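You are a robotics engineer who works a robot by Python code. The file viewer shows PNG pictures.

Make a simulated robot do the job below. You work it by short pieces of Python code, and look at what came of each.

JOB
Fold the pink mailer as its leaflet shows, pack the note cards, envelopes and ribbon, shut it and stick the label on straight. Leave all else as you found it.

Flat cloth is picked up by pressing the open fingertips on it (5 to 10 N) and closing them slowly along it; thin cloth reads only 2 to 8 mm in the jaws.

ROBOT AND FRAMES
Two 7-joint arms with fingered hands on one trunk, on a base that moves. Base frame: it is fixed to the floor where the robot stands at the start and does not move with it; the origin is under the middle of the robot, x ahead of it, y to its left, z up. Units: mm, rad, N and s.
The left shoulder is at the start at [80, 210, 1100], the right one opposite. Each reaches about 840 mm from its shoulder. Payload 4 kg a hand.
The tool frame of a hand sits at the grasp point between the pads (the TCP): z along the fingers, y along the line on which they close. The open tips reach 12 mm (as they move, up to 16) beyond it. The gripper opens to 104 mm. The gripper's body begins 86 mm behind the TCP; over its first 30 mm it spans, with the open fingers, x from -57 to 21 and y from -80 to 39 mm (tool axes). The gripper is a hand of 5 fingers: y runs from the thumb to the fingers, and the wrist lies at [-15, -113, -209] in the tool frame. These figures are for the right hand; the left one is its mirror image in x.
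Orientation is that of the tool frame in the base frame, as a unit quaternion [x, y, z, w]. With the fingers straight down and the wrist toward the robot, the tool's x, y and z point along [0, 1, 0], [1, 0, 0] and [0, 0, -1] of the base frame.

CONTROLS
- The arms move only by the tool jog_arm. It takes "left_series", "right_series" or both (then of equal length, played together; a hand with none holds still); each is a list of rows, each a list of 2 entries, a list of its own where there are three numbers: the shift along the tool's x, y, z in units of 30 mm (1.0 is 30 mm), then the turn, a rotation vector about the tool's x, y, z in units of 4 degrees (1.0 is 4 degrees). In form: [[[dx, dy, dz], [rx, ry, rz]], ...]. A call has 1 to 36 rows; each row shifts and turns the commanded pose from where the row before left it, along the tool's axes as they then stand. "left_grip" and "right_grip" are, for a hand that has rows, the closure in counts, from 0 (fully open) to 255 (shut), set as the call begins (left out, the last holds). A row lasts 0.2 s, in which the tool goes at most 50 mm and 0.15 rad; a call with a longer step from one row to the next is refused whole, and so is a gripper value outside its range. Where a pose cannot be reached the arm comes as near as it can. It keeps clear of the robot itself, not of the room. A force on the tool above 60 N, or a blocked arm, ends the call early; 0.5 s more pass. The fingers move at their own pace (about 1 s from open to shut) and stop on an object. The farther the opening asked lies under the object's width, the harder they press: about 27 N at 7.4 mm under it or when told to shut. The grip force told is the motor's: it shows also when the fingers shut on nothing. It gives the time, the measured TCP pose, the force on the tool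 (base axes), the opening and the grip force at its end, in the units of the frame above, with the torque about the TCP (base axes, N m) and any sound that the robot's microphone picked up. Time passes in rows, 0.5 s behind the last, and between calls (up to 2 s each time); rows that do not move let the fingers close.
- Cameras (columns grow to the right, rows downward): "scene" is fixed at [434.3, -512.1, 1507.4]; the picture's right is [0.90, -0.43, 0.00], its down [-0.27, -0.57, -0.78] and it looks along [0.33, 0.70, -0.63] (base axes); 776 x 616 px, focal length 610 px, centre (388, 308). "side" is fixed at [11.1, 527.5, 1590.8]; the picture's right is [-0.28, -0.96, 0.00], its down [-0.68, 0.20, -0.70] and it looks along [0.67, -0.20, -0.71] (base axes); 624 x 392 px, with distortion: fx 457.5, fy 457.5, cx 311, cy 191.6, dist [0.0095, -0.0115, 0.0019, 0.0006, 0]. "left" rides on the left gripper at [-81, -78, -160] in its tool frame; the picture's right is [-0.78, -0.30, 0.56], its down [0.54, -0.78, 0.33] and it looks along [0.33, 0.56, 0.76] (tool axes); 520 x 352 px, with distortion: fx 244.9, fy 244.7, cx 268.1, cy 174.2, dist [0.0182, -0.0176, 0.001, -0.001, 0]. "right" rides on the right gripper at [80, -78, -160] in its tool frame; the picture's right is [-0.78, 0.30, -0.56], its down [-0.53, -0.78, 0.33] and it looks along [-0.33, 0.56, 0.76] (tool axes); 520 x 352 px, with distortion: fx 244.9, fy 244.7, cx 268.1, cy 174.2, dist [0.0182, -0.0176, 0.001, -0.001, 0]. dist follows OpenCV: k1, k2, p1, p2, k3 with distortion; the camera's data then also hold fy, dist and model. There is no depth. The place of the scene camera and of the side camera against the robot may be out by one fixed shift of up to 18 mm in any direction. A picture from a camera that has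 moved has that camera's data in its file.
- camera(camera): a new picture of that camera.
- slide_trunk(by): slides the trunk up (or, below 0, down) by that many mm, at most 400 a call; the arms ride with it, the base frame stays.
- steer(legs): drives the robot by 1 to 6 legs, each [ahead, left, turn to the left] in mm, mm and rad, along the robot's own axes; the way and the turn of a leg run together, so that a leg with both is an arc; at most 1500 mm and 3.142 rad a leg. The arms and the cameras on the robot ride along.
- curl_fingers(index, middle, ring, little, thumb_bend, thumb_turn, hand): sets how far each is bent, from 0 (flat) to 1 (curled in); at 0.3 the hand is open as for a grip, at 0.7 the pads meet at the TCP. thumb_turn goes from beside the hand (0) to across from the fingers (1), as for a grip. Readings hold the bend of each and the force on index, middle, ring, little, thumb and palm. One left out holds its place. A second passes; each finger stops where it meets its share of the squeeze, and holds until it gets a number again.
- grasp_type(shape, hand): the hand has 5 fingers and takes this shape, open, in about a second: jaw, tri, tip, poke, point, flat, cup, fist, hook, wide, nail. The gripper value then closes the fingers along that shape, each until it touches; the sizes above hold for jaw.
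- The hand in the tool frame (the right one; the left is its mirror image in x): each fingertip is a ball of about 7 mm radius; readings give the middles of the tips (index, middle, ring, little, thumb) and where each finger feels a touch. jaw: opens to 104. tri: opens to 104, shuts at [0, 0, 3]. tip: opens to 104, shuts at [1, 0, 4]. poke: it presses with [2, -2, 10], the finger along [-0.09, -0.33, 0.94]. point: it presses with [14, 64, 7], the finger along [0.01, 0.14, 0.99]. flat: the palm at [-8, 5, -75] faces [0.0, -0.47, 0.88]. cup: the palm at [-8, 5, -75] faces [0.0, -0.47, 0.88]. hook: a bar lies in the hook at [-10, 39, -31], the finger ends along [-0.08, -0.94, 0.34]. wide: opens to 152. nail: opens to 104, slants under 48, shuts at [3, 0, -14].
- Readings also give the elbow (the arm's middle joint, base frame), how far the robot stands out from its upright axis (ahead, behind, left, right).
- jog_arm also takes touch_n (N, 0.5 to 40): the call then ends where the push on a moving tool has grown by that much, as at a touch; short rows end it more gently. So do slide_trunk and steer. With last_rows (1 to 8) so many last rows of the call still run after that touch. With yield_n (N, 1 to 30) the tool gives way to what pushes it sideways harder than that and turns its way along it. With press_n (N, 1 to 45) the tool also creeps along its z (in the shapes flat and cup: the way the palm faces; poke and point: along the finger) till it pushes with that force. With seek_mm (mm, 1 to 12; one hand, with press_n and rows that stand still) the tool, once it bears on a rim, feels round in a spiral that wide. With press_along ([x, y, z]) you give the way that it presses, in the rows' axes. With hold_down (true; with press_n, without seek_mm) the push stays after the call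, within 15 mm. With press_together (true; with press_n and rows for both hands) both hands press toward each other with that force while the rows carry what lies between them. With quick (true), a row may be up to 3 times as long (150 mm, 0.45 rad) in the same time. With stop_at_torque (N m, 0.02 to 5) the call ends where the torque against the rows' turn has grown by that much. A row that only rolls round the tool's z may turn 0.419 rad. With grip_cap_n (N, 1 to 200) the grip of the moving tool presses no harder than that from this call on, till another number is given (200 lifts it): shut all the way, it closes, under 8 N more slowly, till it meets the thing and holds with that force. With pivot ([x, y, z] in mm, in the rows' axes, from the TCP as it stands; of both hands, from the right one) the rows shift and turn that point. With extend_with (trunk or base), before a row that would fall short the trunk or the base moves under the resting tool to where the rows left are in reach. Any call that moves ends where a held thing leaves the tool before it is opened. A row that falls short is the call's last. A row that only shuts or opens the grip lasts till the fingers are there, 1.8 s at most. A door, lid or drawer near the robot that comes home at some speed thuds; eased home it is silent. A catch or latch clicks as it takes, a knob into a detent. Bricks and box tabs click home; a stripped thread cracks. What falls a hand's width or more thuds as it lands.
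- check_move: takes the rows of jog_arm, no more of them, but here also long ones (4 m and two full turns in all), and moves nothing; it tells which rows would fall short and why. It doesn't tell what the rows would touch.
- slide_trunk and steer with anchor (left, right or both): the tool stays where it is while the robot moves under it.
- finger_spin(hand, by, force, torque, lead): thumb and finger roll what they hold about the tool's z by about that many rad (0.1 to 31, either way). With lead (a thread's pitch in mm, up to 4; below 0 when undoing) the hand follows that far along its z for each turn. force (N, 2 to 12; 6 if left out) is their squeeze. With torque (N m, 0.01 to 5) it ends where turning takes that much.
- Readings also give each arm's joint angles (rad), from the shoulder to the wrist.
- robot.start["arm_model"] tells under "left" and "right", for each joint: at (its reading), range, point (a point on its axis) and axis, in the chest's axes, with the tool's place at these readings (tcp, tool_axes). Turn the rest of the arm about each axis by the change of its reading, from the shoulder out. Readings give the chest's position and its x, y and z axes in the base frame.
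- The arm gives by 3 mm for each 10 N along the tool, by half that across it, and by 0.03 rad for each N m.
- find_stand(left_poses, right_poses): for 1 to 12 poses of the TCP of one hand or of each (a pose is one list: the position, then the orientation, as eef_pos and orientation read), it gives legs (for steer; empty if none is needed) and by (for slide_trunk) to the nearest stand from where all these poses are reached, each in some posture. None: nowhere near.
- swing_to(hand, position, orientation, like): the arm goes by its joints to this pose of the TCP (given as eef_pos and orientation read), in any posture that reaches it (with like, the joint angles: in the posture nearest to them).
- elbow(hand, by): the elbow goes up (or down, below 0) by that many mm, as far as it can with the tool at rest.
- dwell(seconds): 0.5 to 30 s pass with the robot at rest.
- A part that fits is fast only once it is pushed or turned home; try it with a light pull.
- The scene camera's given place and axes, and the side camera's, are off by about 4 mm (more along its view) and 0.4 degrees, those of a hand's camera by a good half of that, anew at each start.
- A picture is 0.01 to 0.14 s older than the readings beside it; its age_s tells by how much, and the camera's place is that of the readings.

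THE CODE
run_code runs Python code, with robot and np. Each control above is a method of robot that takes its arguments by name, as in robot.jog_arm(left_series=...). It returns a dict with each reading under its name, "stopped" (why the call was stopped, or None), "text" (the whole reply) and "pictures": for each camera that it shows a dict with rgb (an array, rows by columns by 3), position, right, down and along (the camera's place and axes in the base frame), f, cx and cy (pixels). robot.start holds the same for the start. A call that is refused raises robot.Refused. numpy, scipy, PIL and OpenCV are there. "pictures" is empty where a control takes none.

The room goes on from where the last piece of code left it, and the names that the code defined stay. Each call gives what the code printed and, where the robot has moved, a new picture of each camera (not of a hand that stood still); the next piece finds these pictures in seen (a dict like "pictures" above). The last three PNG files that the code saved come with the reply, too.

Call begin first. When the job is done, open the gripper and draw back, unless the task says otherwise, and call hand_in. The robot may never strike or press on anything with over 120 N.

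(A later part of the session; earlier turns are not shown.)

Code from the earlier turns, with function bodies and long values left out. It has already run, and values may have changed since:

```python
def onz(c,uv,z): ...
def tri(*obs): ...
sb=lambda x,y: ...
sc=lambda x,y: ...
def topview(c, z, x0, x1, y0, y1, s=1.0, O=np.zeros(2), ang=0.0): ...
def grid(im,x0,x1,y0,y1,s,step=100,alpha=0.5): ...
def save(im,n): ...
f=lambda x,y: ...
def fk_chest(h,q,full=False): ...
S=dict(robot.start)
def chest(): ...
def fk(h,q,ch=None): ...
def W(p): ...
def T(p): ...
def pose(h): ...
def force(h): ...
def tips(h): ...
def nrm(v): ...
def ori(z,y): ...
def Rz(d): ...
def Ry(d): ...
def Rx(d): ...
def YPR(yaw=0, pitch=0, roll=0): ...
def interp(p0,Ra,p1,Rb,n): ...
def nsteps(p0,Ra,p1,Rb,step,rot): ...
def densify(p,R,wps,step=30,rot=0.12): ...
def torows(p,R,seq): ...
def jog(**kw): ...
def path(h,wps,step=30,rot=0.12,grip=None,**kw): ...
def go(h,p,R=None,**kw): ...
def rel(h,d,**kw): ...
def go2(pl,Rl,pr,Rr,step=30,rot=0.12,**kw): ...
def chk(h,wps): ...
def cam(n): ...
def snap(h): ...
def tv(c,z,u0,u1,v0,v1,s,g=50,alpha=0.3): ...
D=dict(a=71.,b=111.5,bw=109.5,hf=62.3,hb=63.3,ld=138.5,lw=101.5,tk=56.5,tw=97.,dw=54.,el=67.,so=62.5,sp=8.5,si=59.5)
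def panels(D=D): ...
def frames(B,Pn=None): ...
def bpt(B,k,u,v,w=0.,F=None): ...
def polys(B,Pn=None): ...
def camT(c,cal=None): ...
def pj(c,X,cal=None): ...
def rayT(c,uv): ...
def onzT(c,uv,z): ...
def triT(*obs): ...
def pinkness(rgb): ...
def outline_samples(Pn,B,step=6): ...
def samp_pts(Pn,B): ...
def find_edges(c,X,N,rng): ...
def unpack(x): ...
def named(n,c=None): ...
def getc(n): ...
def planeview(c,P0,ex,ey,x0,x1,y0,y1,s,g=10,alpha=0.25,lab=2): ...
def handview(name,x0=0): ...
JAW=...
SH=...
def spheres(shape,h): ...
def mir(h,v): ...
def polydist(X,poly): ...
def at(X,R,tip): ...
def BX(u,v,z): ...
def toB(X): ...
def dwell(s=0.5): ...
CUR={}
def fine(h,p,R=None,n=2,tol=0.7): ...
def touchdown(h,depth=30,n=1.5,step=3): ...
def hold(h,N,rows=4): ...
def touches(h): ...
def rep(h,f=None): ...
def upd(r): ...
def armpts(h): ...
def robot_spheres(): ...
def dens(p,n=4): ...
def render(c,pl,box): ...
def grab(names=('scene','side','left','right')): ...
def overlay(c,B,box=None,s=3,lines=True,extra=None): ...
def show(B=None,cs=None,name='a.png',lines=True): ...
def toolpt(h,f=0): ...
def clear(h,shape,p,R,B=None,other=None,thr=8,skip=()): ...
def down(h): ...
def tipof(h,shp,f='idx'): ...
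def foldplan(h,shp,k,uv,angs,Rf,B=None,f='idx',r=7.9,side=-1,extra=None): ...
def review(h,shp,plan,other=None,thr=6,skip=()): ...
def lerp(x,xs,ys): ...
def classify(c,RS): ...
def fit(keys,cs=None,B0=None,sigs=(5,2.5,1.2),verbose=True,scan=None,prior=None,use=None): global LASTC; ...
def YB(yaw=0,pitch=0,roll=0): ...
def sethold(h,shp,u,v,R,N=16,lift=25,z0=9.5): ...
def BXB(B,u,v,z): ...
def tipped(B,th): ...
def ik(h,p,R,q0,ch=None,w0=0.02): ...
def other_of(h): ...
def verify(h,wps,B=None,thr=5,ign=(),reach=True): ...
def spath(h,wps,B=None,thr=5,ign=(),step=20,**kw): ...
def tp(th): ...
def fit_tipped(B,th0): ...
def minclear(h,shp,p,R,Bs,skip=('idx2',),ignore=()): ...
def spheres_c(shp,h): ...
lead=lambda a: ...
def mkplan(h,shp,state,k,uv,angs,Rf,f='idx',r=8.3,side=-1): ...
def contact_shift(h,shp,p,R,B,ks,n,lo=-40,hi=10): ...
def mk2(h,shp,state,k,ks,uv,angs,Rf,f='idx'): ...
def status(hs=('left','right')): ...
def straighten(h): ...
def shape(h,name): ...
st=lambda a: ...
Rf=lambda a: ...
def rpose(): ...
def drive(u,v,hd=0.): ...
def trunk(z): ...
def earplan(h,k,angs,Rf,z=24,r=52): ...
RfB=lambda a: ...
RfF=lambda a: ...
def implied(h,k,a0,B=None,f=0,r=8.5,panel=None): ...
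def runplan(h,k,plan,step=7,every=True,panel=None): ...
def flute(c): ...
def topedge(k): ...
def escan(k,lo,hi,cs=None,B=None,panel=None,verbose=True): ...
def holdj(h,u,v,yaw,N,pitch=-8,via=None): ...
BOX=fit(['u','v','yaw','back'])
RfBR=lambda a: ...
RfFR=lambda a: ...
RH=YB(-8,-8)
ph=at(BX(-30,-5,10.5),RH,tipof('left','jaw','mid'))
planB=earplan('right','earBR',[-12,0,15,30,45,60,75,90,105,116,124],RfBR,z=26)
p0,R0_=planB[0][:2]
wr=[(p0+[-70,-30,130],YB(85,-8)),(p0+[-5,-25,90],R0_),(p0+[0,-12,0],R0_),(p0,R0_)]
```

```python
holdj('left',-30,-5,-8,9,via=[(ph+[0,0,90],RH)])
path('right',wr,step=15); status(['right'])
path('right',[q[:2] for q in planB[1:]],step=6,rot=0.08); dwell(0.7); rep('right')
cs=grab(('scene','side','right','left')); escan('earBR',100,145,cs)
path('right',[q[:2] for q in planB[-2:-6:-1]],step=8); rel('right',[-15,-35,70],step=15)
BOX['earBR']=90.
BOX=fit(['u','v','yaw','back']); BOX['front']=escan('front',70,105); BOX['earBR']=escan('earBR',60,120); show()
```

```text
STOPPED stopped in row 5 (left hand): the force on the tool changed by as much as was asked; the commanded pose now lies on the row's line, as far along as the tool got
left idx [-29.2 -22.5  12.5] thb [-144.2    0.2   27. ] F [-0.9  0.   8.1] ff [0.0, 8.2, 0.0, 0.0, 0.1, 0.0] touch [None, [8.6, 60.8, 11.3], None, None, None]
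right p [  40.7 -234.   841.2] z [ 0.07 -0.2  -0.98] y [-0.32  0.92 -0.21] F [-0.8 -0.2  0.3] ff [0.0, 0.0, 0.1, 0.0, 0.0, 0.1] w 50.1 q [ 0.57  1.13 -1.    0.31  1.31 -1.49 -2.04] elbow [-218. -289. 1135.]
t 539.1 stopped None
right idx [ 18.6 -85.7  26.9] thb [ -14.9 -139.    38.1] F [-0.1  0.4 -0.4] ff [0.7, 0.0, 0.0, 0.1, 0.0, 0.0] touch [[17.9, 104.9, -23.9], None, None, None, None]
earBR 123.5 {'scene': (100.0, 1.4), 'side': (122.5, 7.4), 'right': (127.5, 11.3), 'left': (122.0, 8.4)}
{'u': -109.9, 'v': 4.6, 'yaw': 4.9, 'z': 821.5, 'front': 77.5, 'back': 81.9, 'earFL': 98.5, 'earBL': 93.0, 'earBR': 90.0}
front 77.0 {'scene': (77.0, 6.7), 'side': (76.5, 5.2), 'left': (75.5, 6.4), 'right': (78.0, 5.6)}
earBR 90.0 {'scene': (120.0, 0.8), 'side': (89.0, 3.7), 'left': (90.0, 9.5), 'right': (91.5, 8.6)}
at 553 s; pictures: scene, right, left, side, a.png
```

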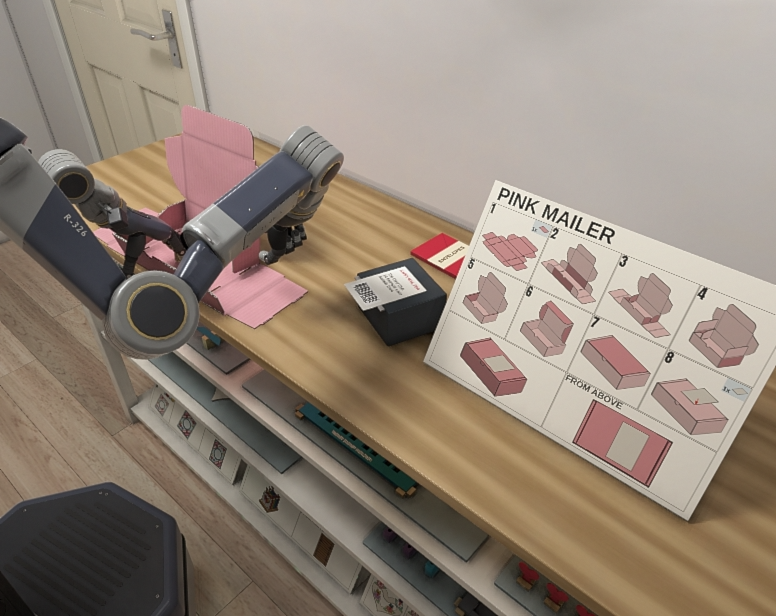

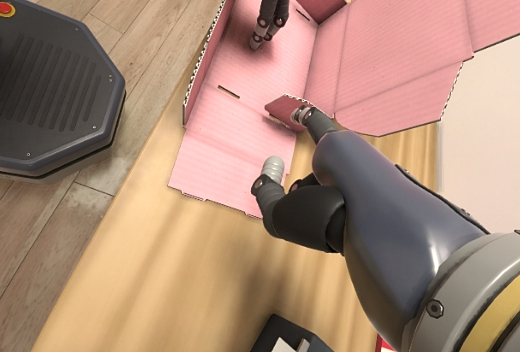

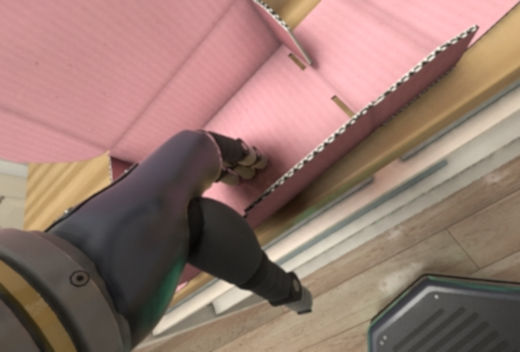

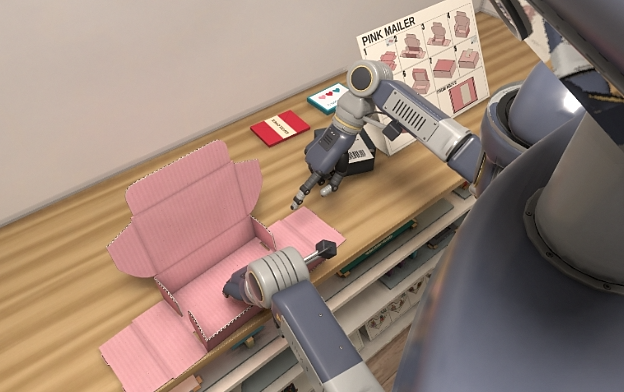

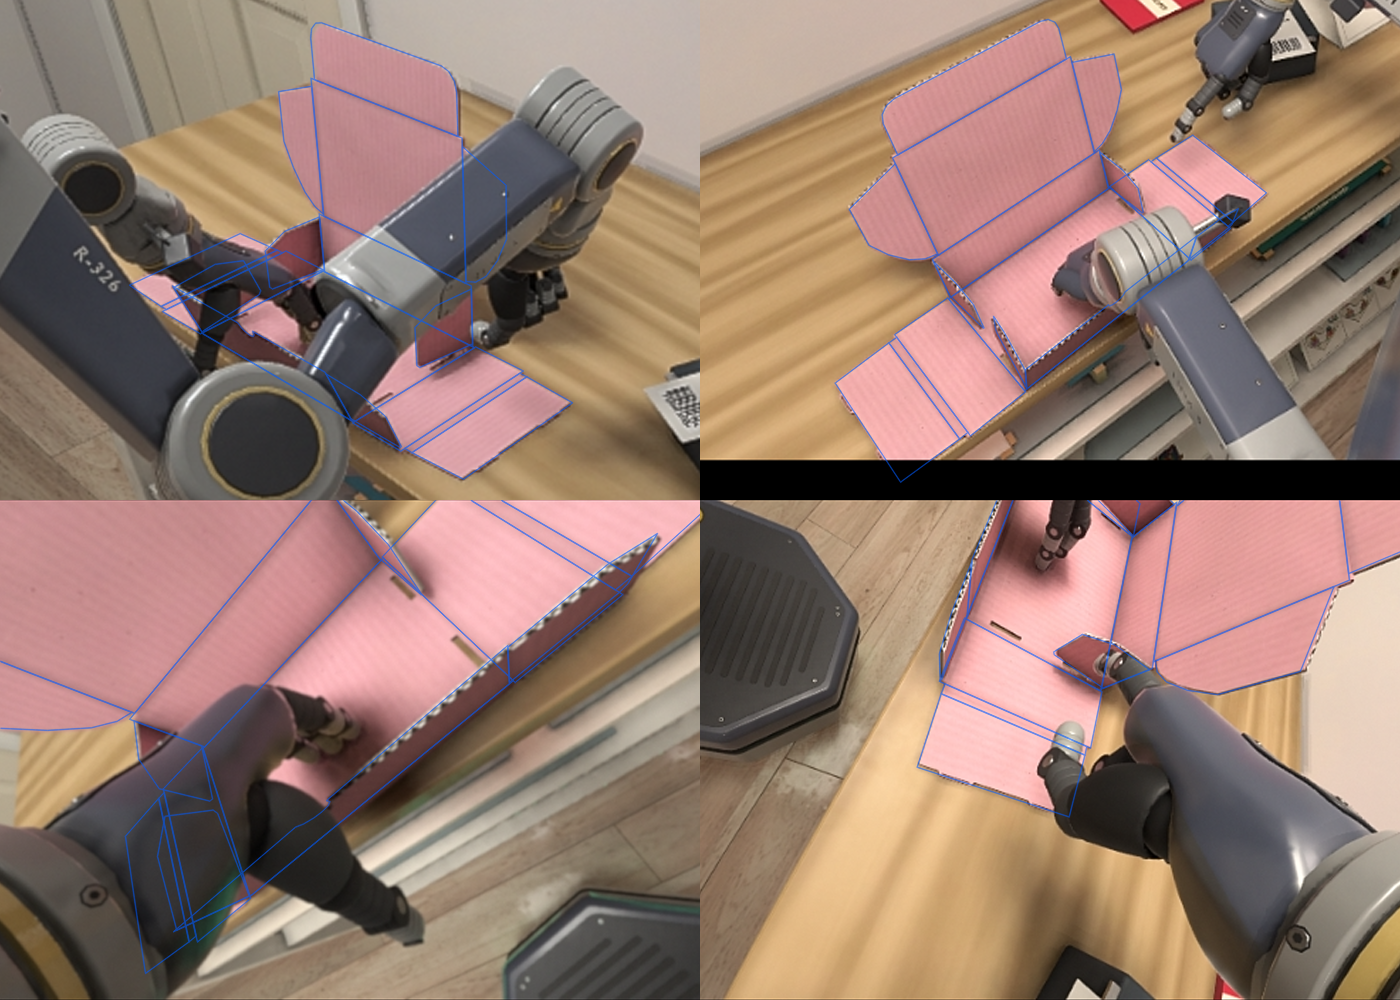

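```python
planF=earplan('right','earFR',[-12,0,15,30,45,60,75,90,105,116,125],RfFR,z=28); p0,R0_=planF[0][:2]
review('right','long',planF,other_of('right'),skip=('idx2',))
wr=[(np.array([-150,-320,920.]),YB(65,-8)),(p0+[10,-85,20],R0_),(p0+[-3,-45,0],R0_),(p0,R0_)]
spath('right',wr)
path('right',[q[:2] for q in planF[1:]],step=6,rot=0.08); dwell(0.7); rep('right')
cs=grab(); fr=escan('front',60,100,cs); escan('earFR',100,145,cs,dict(BOX,front=fr))
path('right',[q[:2] for q in planF[-2:-6:-1]],step=8); rel('right',[10,-40,70],step=15)
BOX['earFR']=90.
BOX=fit(['u','v','yaw','back']); BOX['front']=escan('front',70,105); BOX['earFR']=escan('earFR',60,120); show()
```

```text
-12 [-241. -251.  840.] {'earFR': ('idx1', 1.3)}
0 [-230. -253.  842.] {'earFR': ('idx1', 2.8)}
15 [-211. -255.  845.] {'earFR': ('idx1', 4.1)}
30 [-192. -253.  848.] {'earFR': ('idx1', 5.4)}
45 [-173. -249.  851.] {}
60 [-151. -241.  853.] {}
75 [-131. -230.  855.] {}
90 [-115. -216.  856.] {}
105 [-109. -201.  856.] {}
116 [-106. -190.  855.] {}
125 [-105. -182.  855.] {}
right idx [-33.9 -83.   41.4] thb [ -30.3 -151.7   52.6] F [-0.1 -0.7  0.2] ff [0.8, 0.0, 0.1, 0.0, 0.0, 0.1] touch [[21.1, 108.0, -30.9], None, None, None, None]
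front 78.0 {'scene': (78.0, 3.9), 'side': (77.0, 6.1), 'left': (76.5, 6.1), 'right': (78.5, 8.9)}
earFR 134.5 {'scene': (100.0, 3.5), 'side': (145.0, 2.5), 'left': (133.5, 10.5), 'right': (135.0, 17.6)}
{'u': -110.1, 'v': 4.6, 'yaw': 4.8, 'z': 821.5, 'front': 77.0, 'back': 81.7, 'earFL': 98.5, 'earBL': 93.0, 'earFR': 90.0, 'earBR': 90.0}
front 78.0 {'scene': (79.5, 4.3), 'side': (77.0, 5.8), 'left': (76.5, 6.5), 'right': (79.0, 8.1)}
earFR 89.0 {'scene': (79.0, 1.4), 'side': (120.0, 3.5), 'left': (88.5, 13.1), 'right': (91.0, 12.7)}
at 570 s; pictures: scene, right, side, a.png
```

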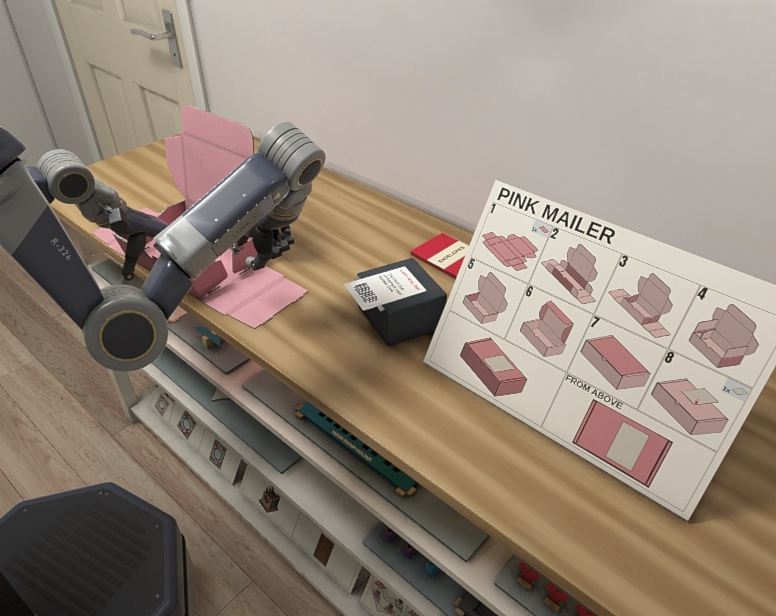

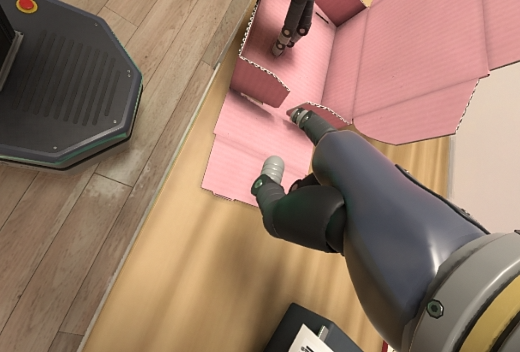

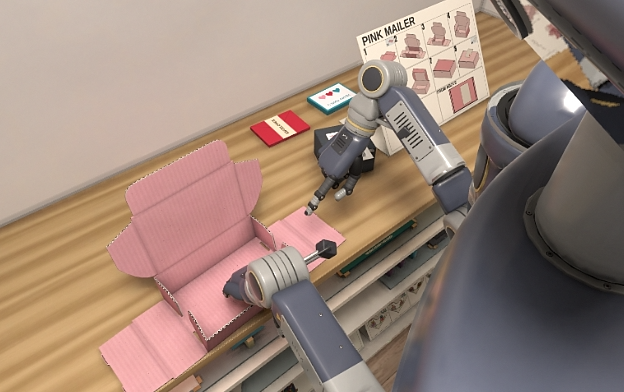

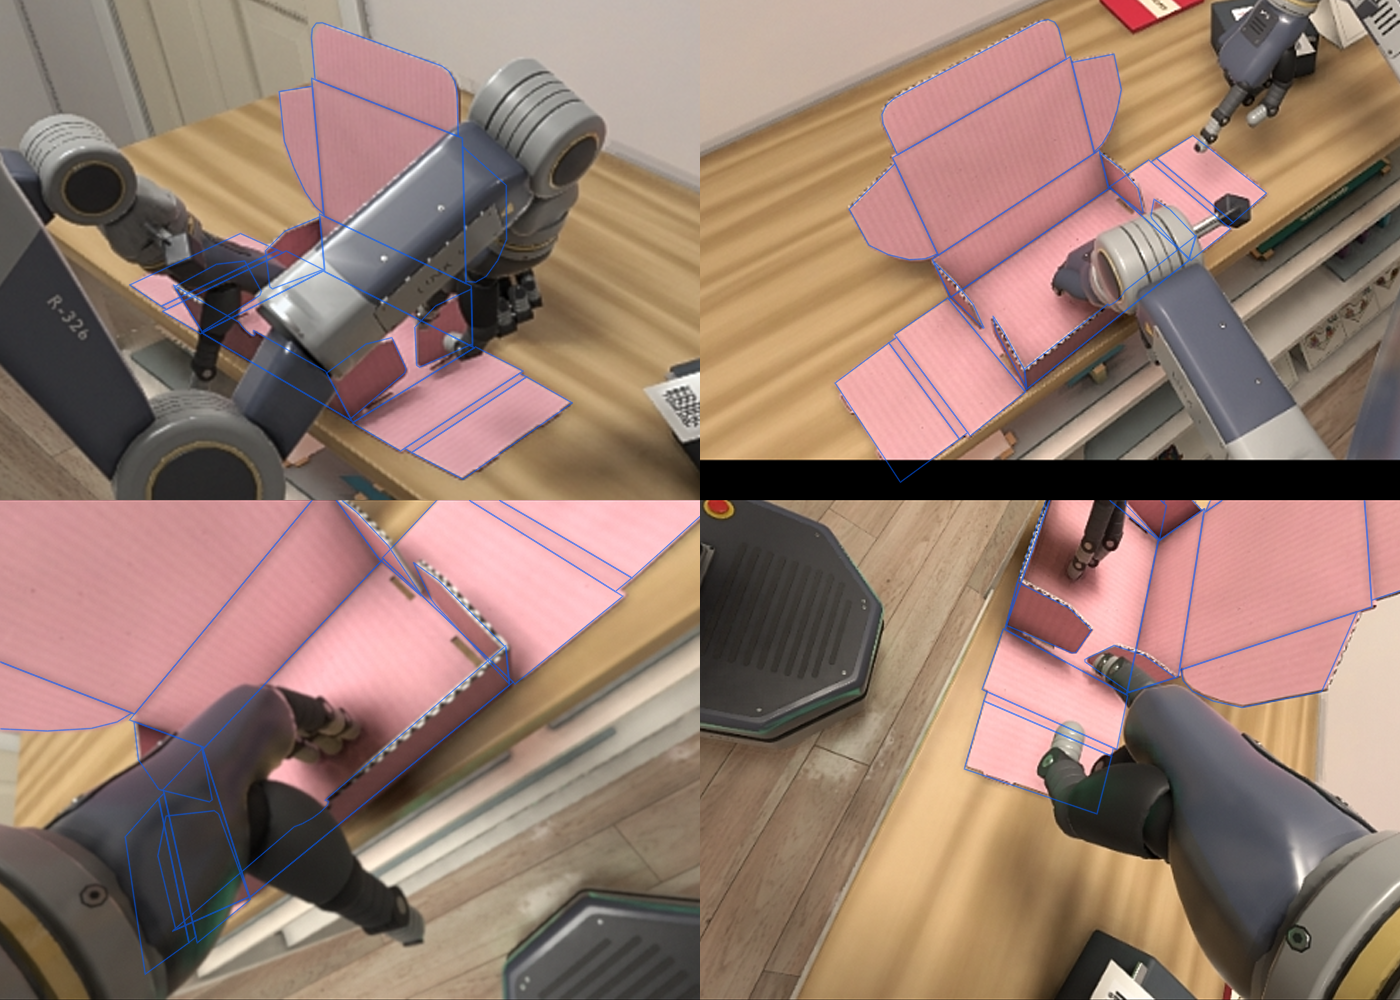

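```python
rel('left',[0,0,12],step=5); rep('left')
RH=YPR(-3,-5); tm=tipof('left','jaw','mid')
B1=dict(BOX,u=-158.,yaw=1.)
w=[(at(BX(-55,-15,20),RH,tm),RH),(at(BXB(B1,-66,-15,20),RH,tm),RH)]
print(verify('left',w[:1]),chk('left',w))
path('left',w,step=5); rep('left')
rel('left',[30,0,5],step=8)
BOX=fit(['u','v','yaw','back'],B0=B1); BOX['front']=escan('front',65,105)
for k in('earFR','earBR','earFL','earBL'): escan(k,70,115)
show()
```

```text
left idx [-30.1 -23.3  18.5] thb [-144.6    1.1   34.6] F [-0.  -0.5 -0.2] ff [0.0, 0.0, 0.0, 0.0, 0.0, 0.0] touch None
True every row is in reach
left fingertips at the last pose, as now bent (base frame): [[427.0, 447.0, 842.0], [421.0, 463.0, 840.0], [415.0, 479.0, 844.0], [410.0, 493.0, 863.0], [314.0, 413.0, 853.0]]
left idx [-123.2  -21.1   19.8] thb [-230.8    0.7   32.1] F [ 0.2 -0.2 -0.6] ff [0.0, 0.0, 0.0, 0.1, 0.0, 0.0] touch None
{'u': -165.6, 'v': -0.3, 'yaw': -1.2, 'z': 821.5, 'front': 78.0, 'back': 82.7, 'earFL': 98.5, 'earBL': 93.0, 'earFR': 89.0, 'earBR': 90.0}
front 77.5 {'scene': (78.0, 5.6), 'side': (77.5, 8.6), 'left': (77.0, 5.6), 'right': (78.0, 0.9)}
earFR 89.0 {'scene': (71.0, 0.8), 'side': (92.5, 1.0), 'left': (87.0, 11.8), 'right': (90.5, 11.4)}
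earBR 88.5 {'scene': (86.5, 5.4), 'side': (89.0, 4.6), 'left': (88.0, 11.9), 'right': (92.0, 11.9)}
earFL 94.5 {'scene': (72.5, 0.9), 'side': (94.5, 9.1), 'left': (75.5, 0.0), 'right': (70.0, 0.0)}
earBL 92.0 {'scene': (98.0, 4.7), 'side': (91.0, 8.9), 'left': (97.0, 1.5), 'right': (70.0, 0.0)}
at 576 s; pictures: scene, left, side, a.png
```

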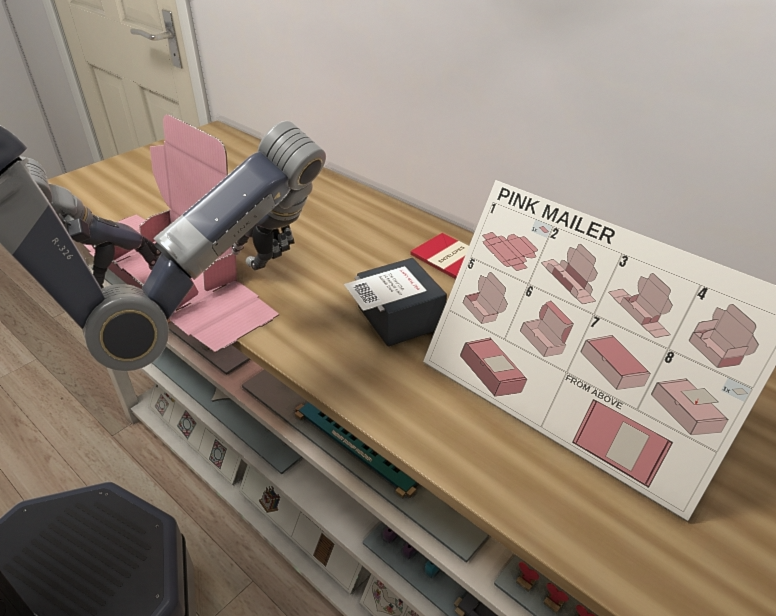

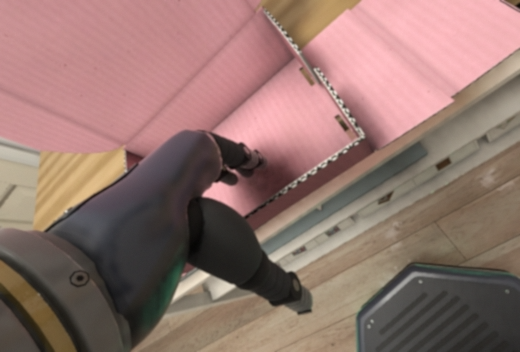

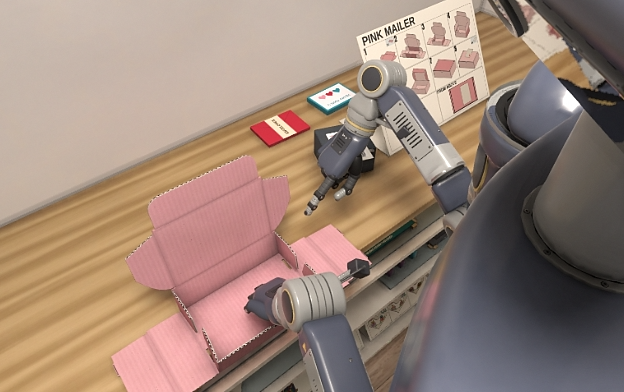

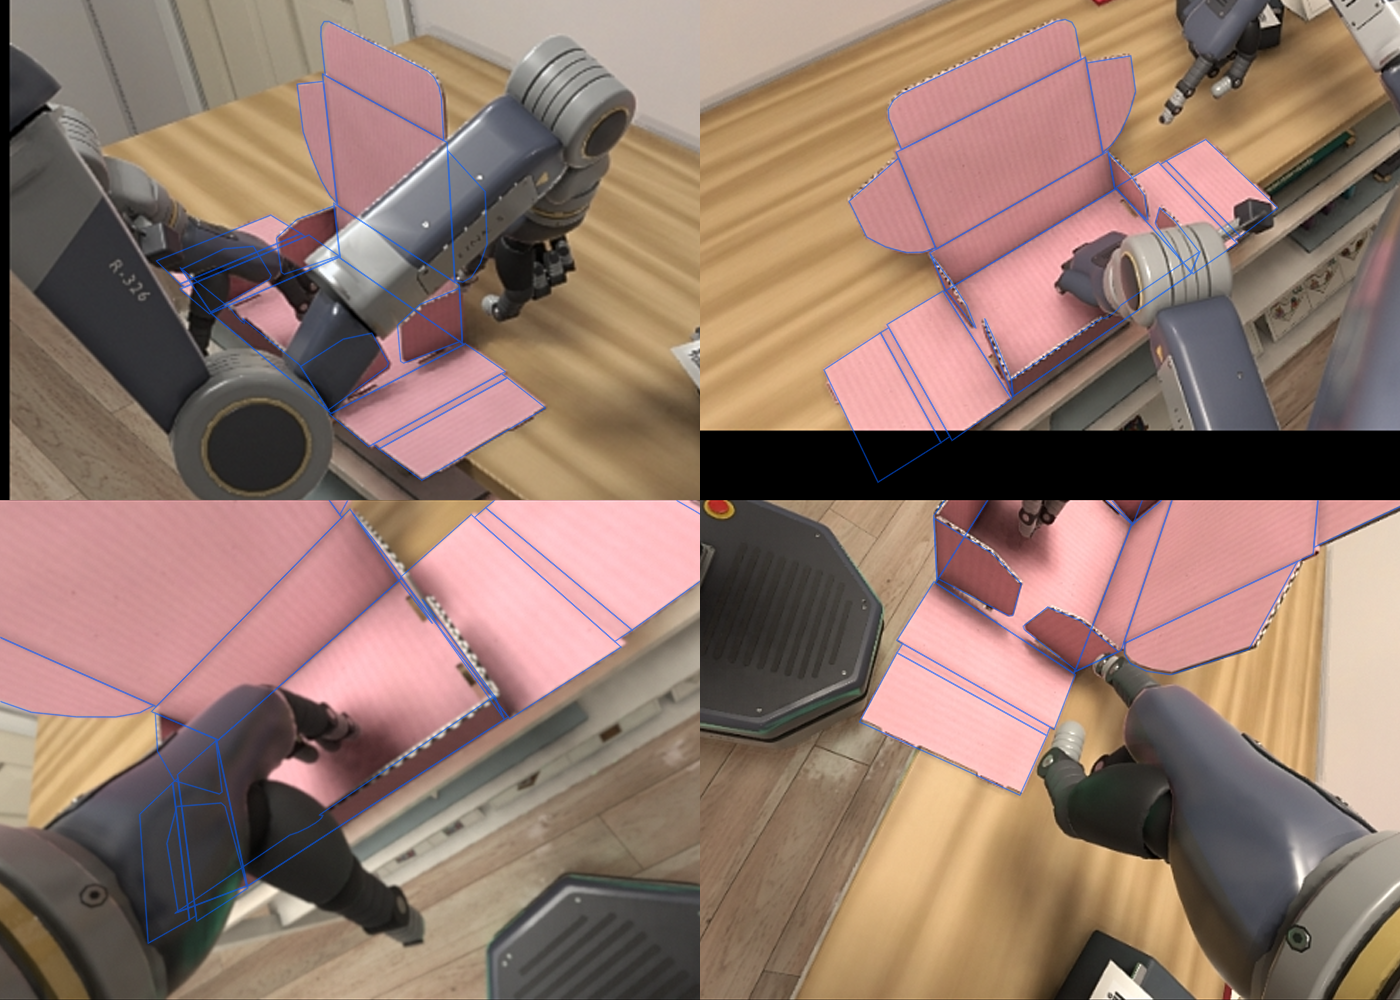

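```python
BOX.update(earFL=95.,earBL=92.,earFR=89.,earBR=89.)
def wingstate(n,s,B=None):
    B=dict(B or BOX); e=min(max(s,0),30)
    if s<=90: B['side'+n]=s; B['spine'+n]=0.45*e; B['inner'+n]=0.38*e
    else:
        t=25+s-90; i=lerp(s,[90,105],[11.4,25]); sp=min(90,t-i); B['side'+n]=90; B['spine'+n]=sp; B['inner'+n]=t-sp
    return B
RH=YB(-8,-6); ph=at(BX(4,25,10.5),RH,tipof('left','jaw','mid')); print(clear('left','jaw',ph,RH,wingstate('R',180),thr=12,skip=('idx2','mid2','ring2')))
RfW=lambda s: YB(lerp(s,[0,15,45,90,120],[20,25,60,88,90]),lerp(s,[0,20,50,90,140,190],[34,32,25,15,-10,-35]))
VI=D['b']+D['so']+D['sp']
planW=mkplan('right','long',lambda s:wingstate('R',s),'innerR',lambda s:(lerp(s,[0,15,50,80],[-50,-45,-20,-5]),-(VI+40)),[-7,0,6,12,20,30,40,50,60,70,80,90,105,120,135,150,165,180],RfW,r=8.8)
review('right','long',planW,('left','jaw',ph,RH),skip=('idx2',))
p0,R0_=planW[0][:2]
wr=[(np.array([-200,-330,950.]),YB(55,5)),(p0+[-45,-60,130],YB(30,25)),(p0+[-45,-20,0],R0_),(p0,R0_)]
print(verify('right',wr),chk('right',wr+[q[:2] for q in planW]))
```

```text
{'front': ('thb1', -2.1)}
-7 [-279. -254.  723.] {'innerR': ('idx1', -3.1)}
0 [-279. -256.  737.] {'innerR': ('idx1', -2.5)}
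6 [-277. -259.  753.] {'innerR': ('idx1', -1.6)}
12 [-274. -259.  770.] {'innerR': ('idx1', -0.2)}
20 [-266. -260.  791.] {'innerR': ('idx1', 2.5)}
30 [-250. -259.  816.] {}
40 [-232. -257.  834.] {}
50 [-215. -249.  850.] {}
60 [-203. -237.  863.] {}
70 [-189. -223.  873.] {}
80 [-175. -207.  880.] {}
90 [-166. -189.  883.] {}
105 [-164. -185.  891.] {}
120 [-162. -178.  897.] {}
135 [-162. -171.  900.] {}
150 [-162. -166.  902.] {}
165 [-162. -163.  902.] {}
180 [-162. -161.  902.] {}
right hand would fall short: row 2 (row 2: joint 1, 6 at its end (1 is at the shoulder); short by 96.0 mm and 0.332 rad; another posture of the arm reaches the last pose; with extend_with the robot looks for a place from which the rows are in reach)
False right hand would fall short: row 2 (row 2: joint 1, 6 at its end (1 is at the shoulder); short by 96.0 mm and 0.332 rad; another posture of the arm reaches the last pose; with extend_with the robot looks for a place from which the rows are in reach)
right fingertips at the last pose, as now bent (base frame): [[490.0, 432.0, 875.0], [536.0, 372.0, 955.0], [550.0, 378.0, 962.0], [560.0, 384.0, 965.0], [504.0, 379.0, 910.0]]
at 576 s; pictures: scene, side
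```

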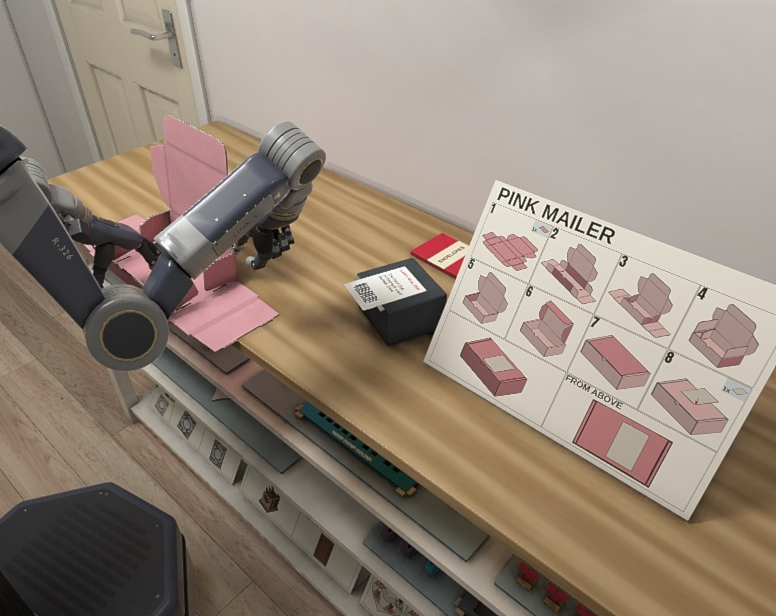

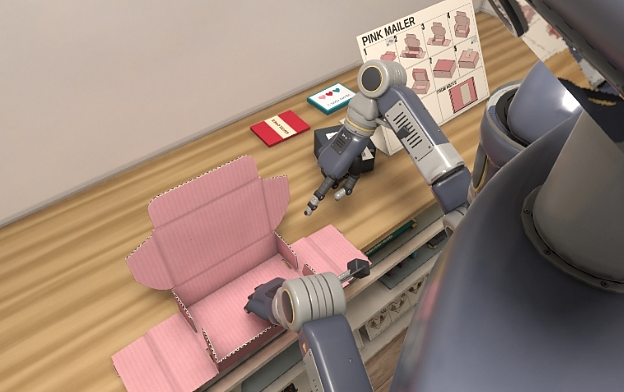

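```python
rel('left',[0,0,85],step=15); rel('right',[-10,-30,40],step=15)
drive(-660,-10,14)
drive(-665,-10,0); trunk(1285)
SH['jawt']=dict(JAW,thb=[(0,-27,-90),(-6,-46,-54),(-11,-64,-26),(-16,-75,-9)])
upd(robot.curl_fingers(thumb_bend=0,hand='left')); dwell(2); CUR['left']='jawt'; print(S['left_fingertips']); status()
ph=at(BX(4,25,10.5),RH,tipof('left','jaw','mid')); print(clear('left','jawt',ph,RH,wingstate('R',180),thr=12,skip=('idx2','mid2','ring2')))
wr=[(np.array([-270,-350,930.]),YB(55,10)),(p0+[-45,-60,100],YB(30,25)),(p0+[-45,-20,0],R0_),(p0,R0_)]
print(verify('right',wr),chk('right',wr+[q[:2] for q in planW]))
print(verify('left',[(ph+[0,0,100],RH),(ph+[0,0,10],RH)]))
```

```text
robot (array([-662.01,  -14.85]), np.float64(13.86822843178111))
robot (array([-665.25,   -6.7 ]), np.float64(0.11724134864135403))
[[-5.7, 57.1, 2.9], [11.5, 59.3, 4.7], [27.8, 59.0, -0.3], [42.9, 56.2, -18.6], [0.8, -77.8, -6.5]]
left p [-343.1 -101.8  950.4] z [-0.09  0.02 -1.  ] y [ 0.95 -0.29 -0.09] F [-0.1  0.1 -1.4] ff [0.1, 0.0, 0.0, 0.0, 0.0, 0.0] w 121.0 q [ 1.18 -0.56 -1.93  1.87 -0.71 -1.47  0.22] elbow [-665.   69. 1029.]
right p [-290.9 -403.5  973.3] z [-0.07 -0.2  -0.98] y [ 0.36  0.91 -0.21] F [-0.1 -0.1 -0.8] ff [0.0, 0.0, 0.0, 0.0, 0.0, 0.0] w 50.9 q [ 1.35  0.76 -0.92  1.61  1.12 -1.93 -1.28] elbow [-560. -412. 1056.]
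t 585.8 stopped None
{'front': ('thb1', 6.3)}
True every row is in reach
right fingertips at the last pose, as now bent (base frame): [[488.0, 432.0, 874.0], [535.0, 373.0, 954.0], [549.0, 379.0, 961.0], [559.0, 385.0, 964.0], [502.0, 379.0, 909.0]]
True
at 586 s; pictures: scene, right, left, side
```

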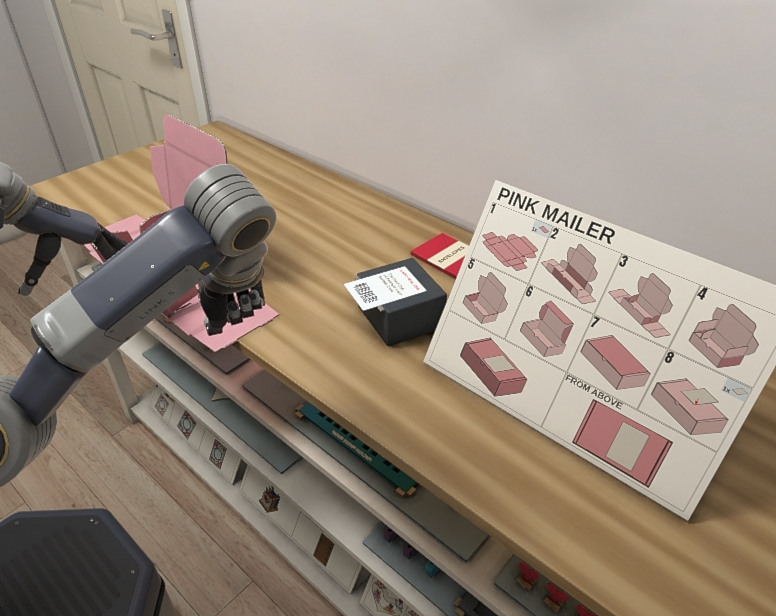

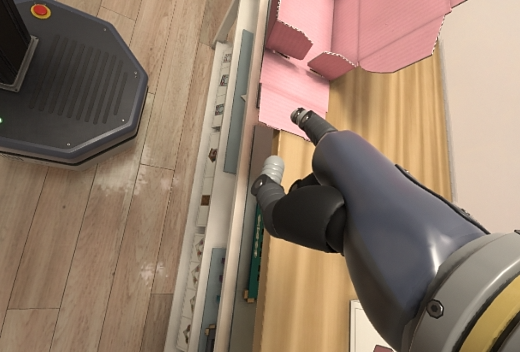

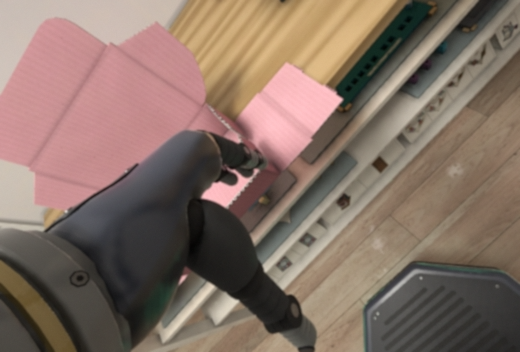

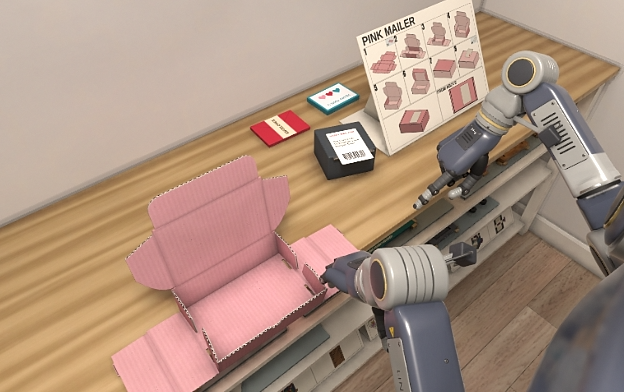

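```python
SH['jawt']['thb']=[(0,-27,-90),(0,-46,-54),(0,-64,-25),(-1,-77,-7)]
holdj('left',4,25,-8,13,pitch=-6,via=[(ph+[0,0,100],RH)])
BOX=fit(['u','v','yaw','back'])
planW=mkplan('right','long',lambda s:wingstate('R',s),'innerR',lambda s:(lerp(s,[0,15,50,80],[-50,-45,-20,-5]),-(VI+40)),[-8,0,6,12,20,30,40,50,60,70,80,90,105,120,135,150,165,180],RfW,r=8.8)
p0,R0_=planW[0][:2]
wr=[(np.array([-290,-370,930.]),YB(55,10)),(p0+[-45,-60,100],YB(30,25)),(p0+[-45,-20,0],R0_),(p0,R0_)]
spath('right',wr); status(['right'])
for p,R,B,a in planW[1:10]:
    go('right',p,R,step=7,rot=0.08); print(a,end=' '); rep('right')
Bq=fit(['u','v','yaw','sideR','spineR','innerR'],B0=B); show(Bq); rep('left')
```

```text
STOPPED stopped in row 5 (left hand): the force on the tool changed by as much as was asked; the commanded pose now lies on the row's line, as far along as the tool got
left idx [ 3.2  7.7 10. ] thb [-128.5   32.5   32.1] F [-1.7  0.1 12.3] ff [0.0, 11.5, 0.0, 0.1, 0.0, 0.0] touch [None, [8.8, 60.2, 11.1], None, None, None]
{'u': -166.2, 'v': 0.1, 'yaw': -1.2, 'z': 821.5, 'front': 77.5, 'back': 82.5, 'earFL': 95.0, 'earBL': 92.0, 'earFR': 89.0, 'earBR': 89.0}
right p [-280.7 -254.   720.8] z [ 0.53  0.18 -0.83] y [0.78 0.27 0.56] F [-0.1  1.7 -0.6] ff [0.0, 0.0, 0.0, 0.0, 0.0, 0.0] w 50.9 q [ 1.53 -0.27 -0.42  1.14  1.29 -1.21 -2.18] elbow [-598. -120. 1003.]
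t 597.5 stopped None
0 right idx [ -50.  -222.5   -9.2] thb [-104.2 -236.9  -43.1] F [-0.2 -0.5  0. ] ff [0.2, 0.0, 0.0, 0.0, 0.0, 0.0] touch None
6 right idx [ -48.9 -224.2   10.2] thb [-102.2 -239.4  -25.9] F [ 0.7 -0.7 -0.7] ff [0.5, 0.0, 0.0, 0.0, 0.0, 0.1] touch [[14.0, 90.2, -47.6], None, None, None, None]
12 right idx [ -44.6 -221.6   27. ] thb [ -99.9 -238.7  -12.1] F [-0.   0.4 -0.2] ff [0.9, 0.1, 0.0, 0.0, 0.1, 0.1] touch [[13.6, 93.2, -47.3], None, None, None, None]
20 right idx [ -48.5 -215.5   36.2] thb [ -96.4 -242.7   10.7] F [-0.1 -0.7 -0.4] ff [1.1, 0.1, 0.0, 0.0, 0.0, 0.0] touch [[19.9, 86.4, -37.4], None, None, None, None]
30 right idx [ -40.  -198.3   64. ] thb [ -81.1 -238.3   35.8] F [-0.6 -1.8 -0.9] ff [1.1, 0.0, 0.0, 0.1, 0.0, 0.0] touch [[24.5, 103.0, -23.5], None, None, None, None]
40 right idx [ -34.1 -184.4   83.6] thb [ -66.9 -234.2   53. ] F [ 0.4 -1.  -0.2] ff [1.2, 0.0, 0.1, 0.0, 0.0, 0.1] touch [[26.0, 104.8, -26.8], None, None, None, None]
50 right idx [ -26.6 -170.5   99.2] thb [ -52.8 -226.4   65.5] F [-0.5 -0.3 -0.4] ff [0.9, 0.0, 0.0, 0.0, 0.0, 0.0] touch [[24.6, 107.6, -31.9], None, None, None, None]
60 right idx [  -7.2 -161.   115.4] thb [ -42.9 -215.6   81.6] F [ 1.4 -0.6  0.5] ff [0.9, 0.0, 0.0, 0.0, 0.1, 0.1] touch [[8.2, 111.9, -34.6], None, None, None, None]
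70 right idx [ -13.9 -137.2  118.3] thb [ -30.4 -199.5   88.5] F [ 0.7 -1.4  0. ] ff [0.6, 0.0, 0.0, 0.0, 0.0, 0.0] touch [[23.1, 110.3, -34.0], None, None, None, None]
{'u': -165.0, 'v': -0.7, 'yaw': -1.0, 'z': 821.5, 'front': 77.5, 'back': 82.5, 'earFL': 95.0, 'earBL': 92.0, 'earFR': 89.0, 'earBR': 89.0, 'sideR': 77.8, 'spineR': 9.9, 'innerR': 3.9}
left idx [ 3.7  6.9 10.9] thb [-128.4   31.6   30.7] F [-1.6  1.9 13.7] ff [0.1, 13.1, 0.0, 0.0, 0.0, 0.0] touch [None, [9.6, 59.6, 10.7], None, None, None]
at 612 s; pictures: scene, right, left, side, a.png
```

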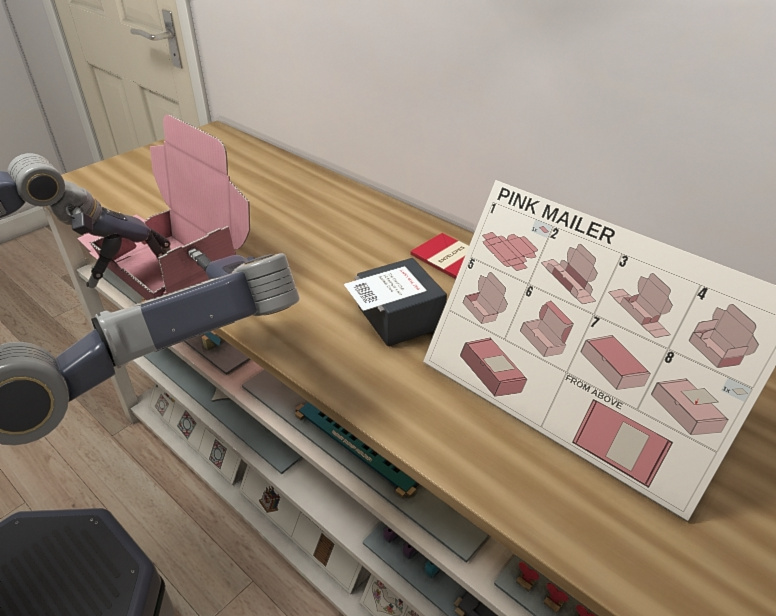

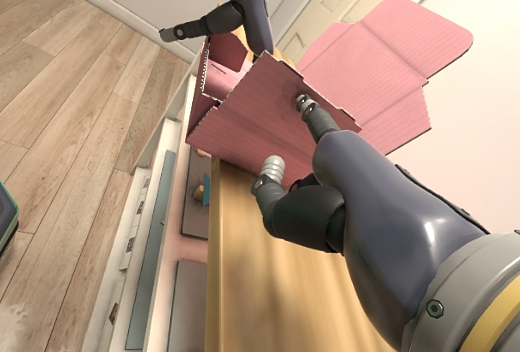

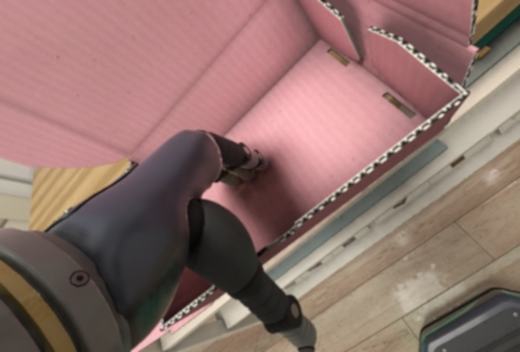

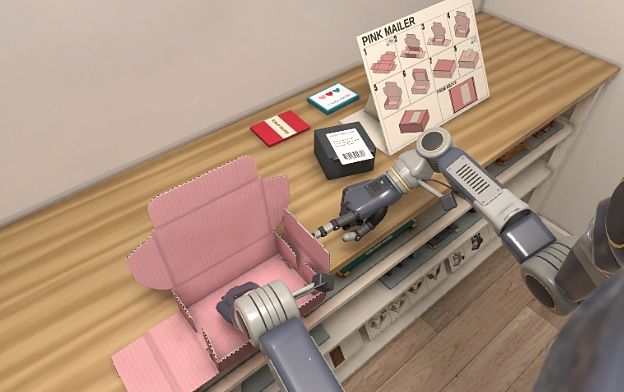

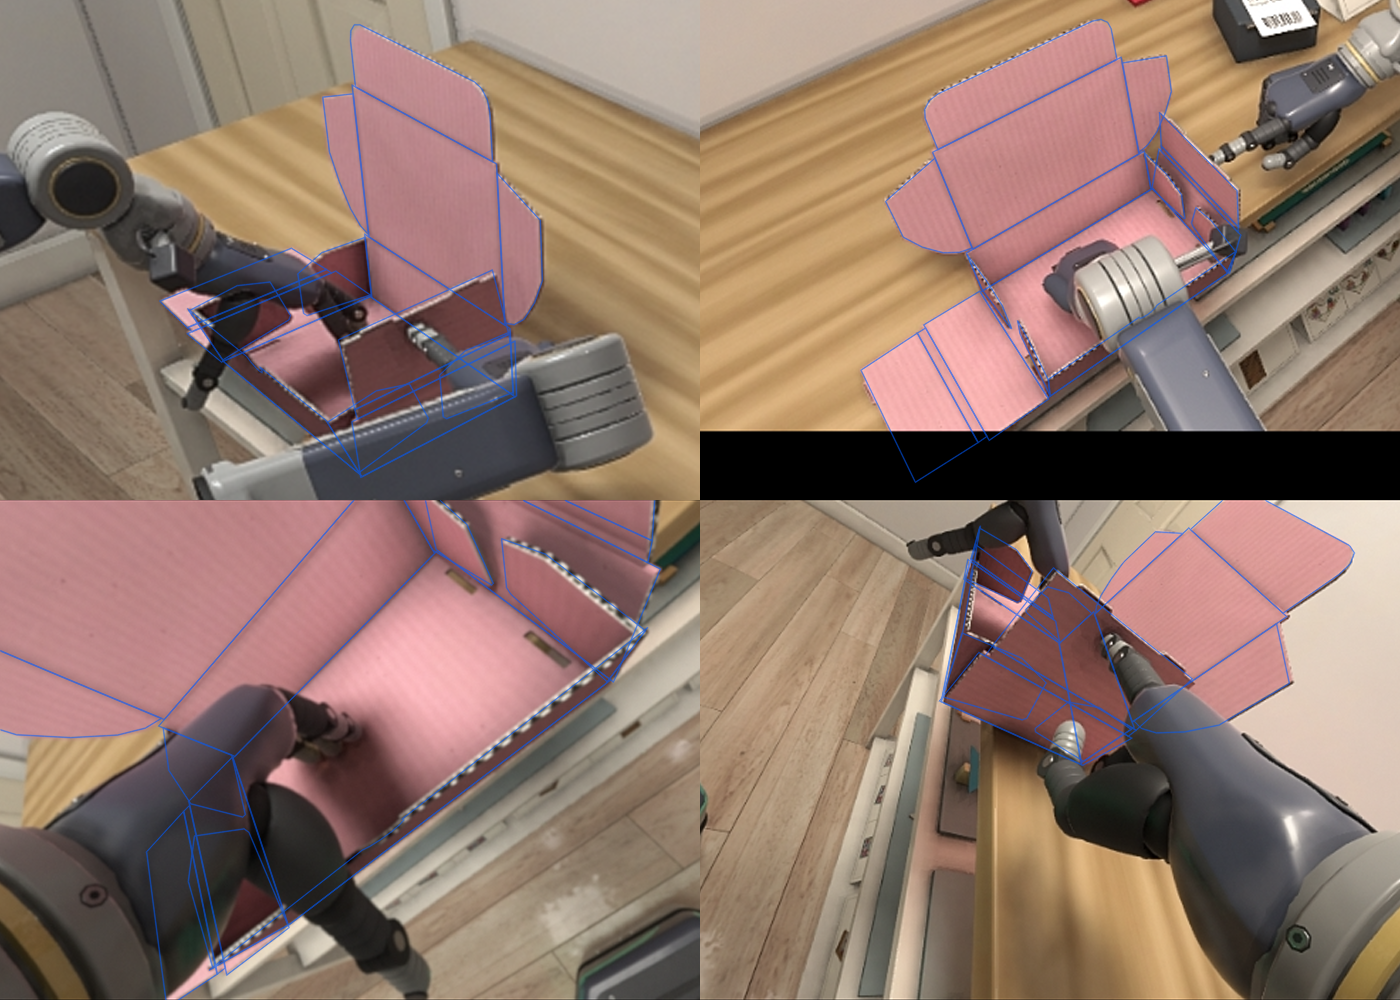

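```python
for p,R,B,a in planW[10:]:
    go('right',p,R,step=6,rot=0.08); print(a,end=' '); rep('right')
    if np.linalg.norm(force('right'))>7: break
Bq=fit(['u','v','yaw','back'],B0=B); escan('front',65,100,B=Bq); show(Bq); rep('left')
```

```text
80 right idx [ -11.8 -119.5  110.4] thb [ -19.3 -182.    94.5] F [ 0.2 -1.4  0.3] ff [0.8, 0.0, 0.1, 0.1, 0.0, 0.0] touch [[25.0, 102.8, -24.6], None, None, None, None]
90 right idx [ -13.  -107.9  100.4] thb [ -14.4 -165.1   97.3] F [ 0.9 -1.6  1.1] ff [1.7, 0.0, 0.0, 0.0, 0.0, 0.0] touch [[16.0, 94.9, -14.4], None, None, None, None]
105 right idx [ -1.7 -88.3 114.5] thb [ -11.6 -156.8  102.2] F [ 0.2 -1.8  1.3] ff [1.7, 0.1, 0.1, 0.0, 0.0, 0.0] touch [[9.6, 104.7, -27.1], None, None, None, None]
120 right idx [  3.1 -79.  102.9] thb [ -10.5 -145.   105.3] F [-1.   0.4  2.7] ff [2.6, 0.0, 0.0, 0.0, 0.0, 0.0] touch [[8.9, 103.6, -23.4], None, None, None, None]
135 right idx [ -3.5 -67.1  99.4] thb [ -13.1 -137.6  104.6] F [-0.9 -1.9  1.5] ff [1.9, 0.0, 0.1, 0.1, 0.1, 0.0] touch [[8.1, 106.8, -28.0], None, None, None, None]
150 right idx [ -9.8 -64.3  80.6] thb [  -8.  -126.6   99.8] F [-0.5  1.3  3. ] ff [2.7, 0.0, 0.0, 0.0, 0.0, 0.0] touch [[19.3, 98.0, -19.7], None, None, None, None]
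165 right idx [-14.8 -64.1  68.8] thb [ -13.1 -123.5   94.2] F [1.7 1.9 1.4] ff [2.6, 0.1, 0.0, 0.0, 0.0, 0.0] touch [[20.2, 99.1, -22.4], None, None, None, None]
180 right idx [-10.5 -61.9  58.6] thb [  -9.3 -118.7   91.2] F [1.7 1.  2.6] ff [2.8, 0.0, 0.1, 0.0, 0.0, 0.0] touch [[18.7, 97.8, -22.5], None, None, None, None]
{'u': -163.5, 'v': -1.7, 'yaw': -0.6, 'z': 821.5, 'front': 77.5, 'back': 84.2, 'earFL': 95.0, 'earBL': 92.0, 'earFR': 89.0, 'earBR': 89.0, 'sideR': 90.0, 'spineR': 90.0, 'innerR': 25.0}
front 82.0 {'scene': (100.0, 2.0), 'side': (82.5, 4.7), 'left': (81.5, 10.4), 'right': (82.5, 10.5)}
left idx [ 3.8  7.1 11. ] thb [-128.3   32.    30.6] F [-2.1  0.4 13.2] ff [0.1, 12.8, 0.0, 0.0, 0.0, 0.0] touch [None, [8.6, 59.8, 11.2], None, None, None]
at 621 s; pictures: scene, right, side, a.png
```

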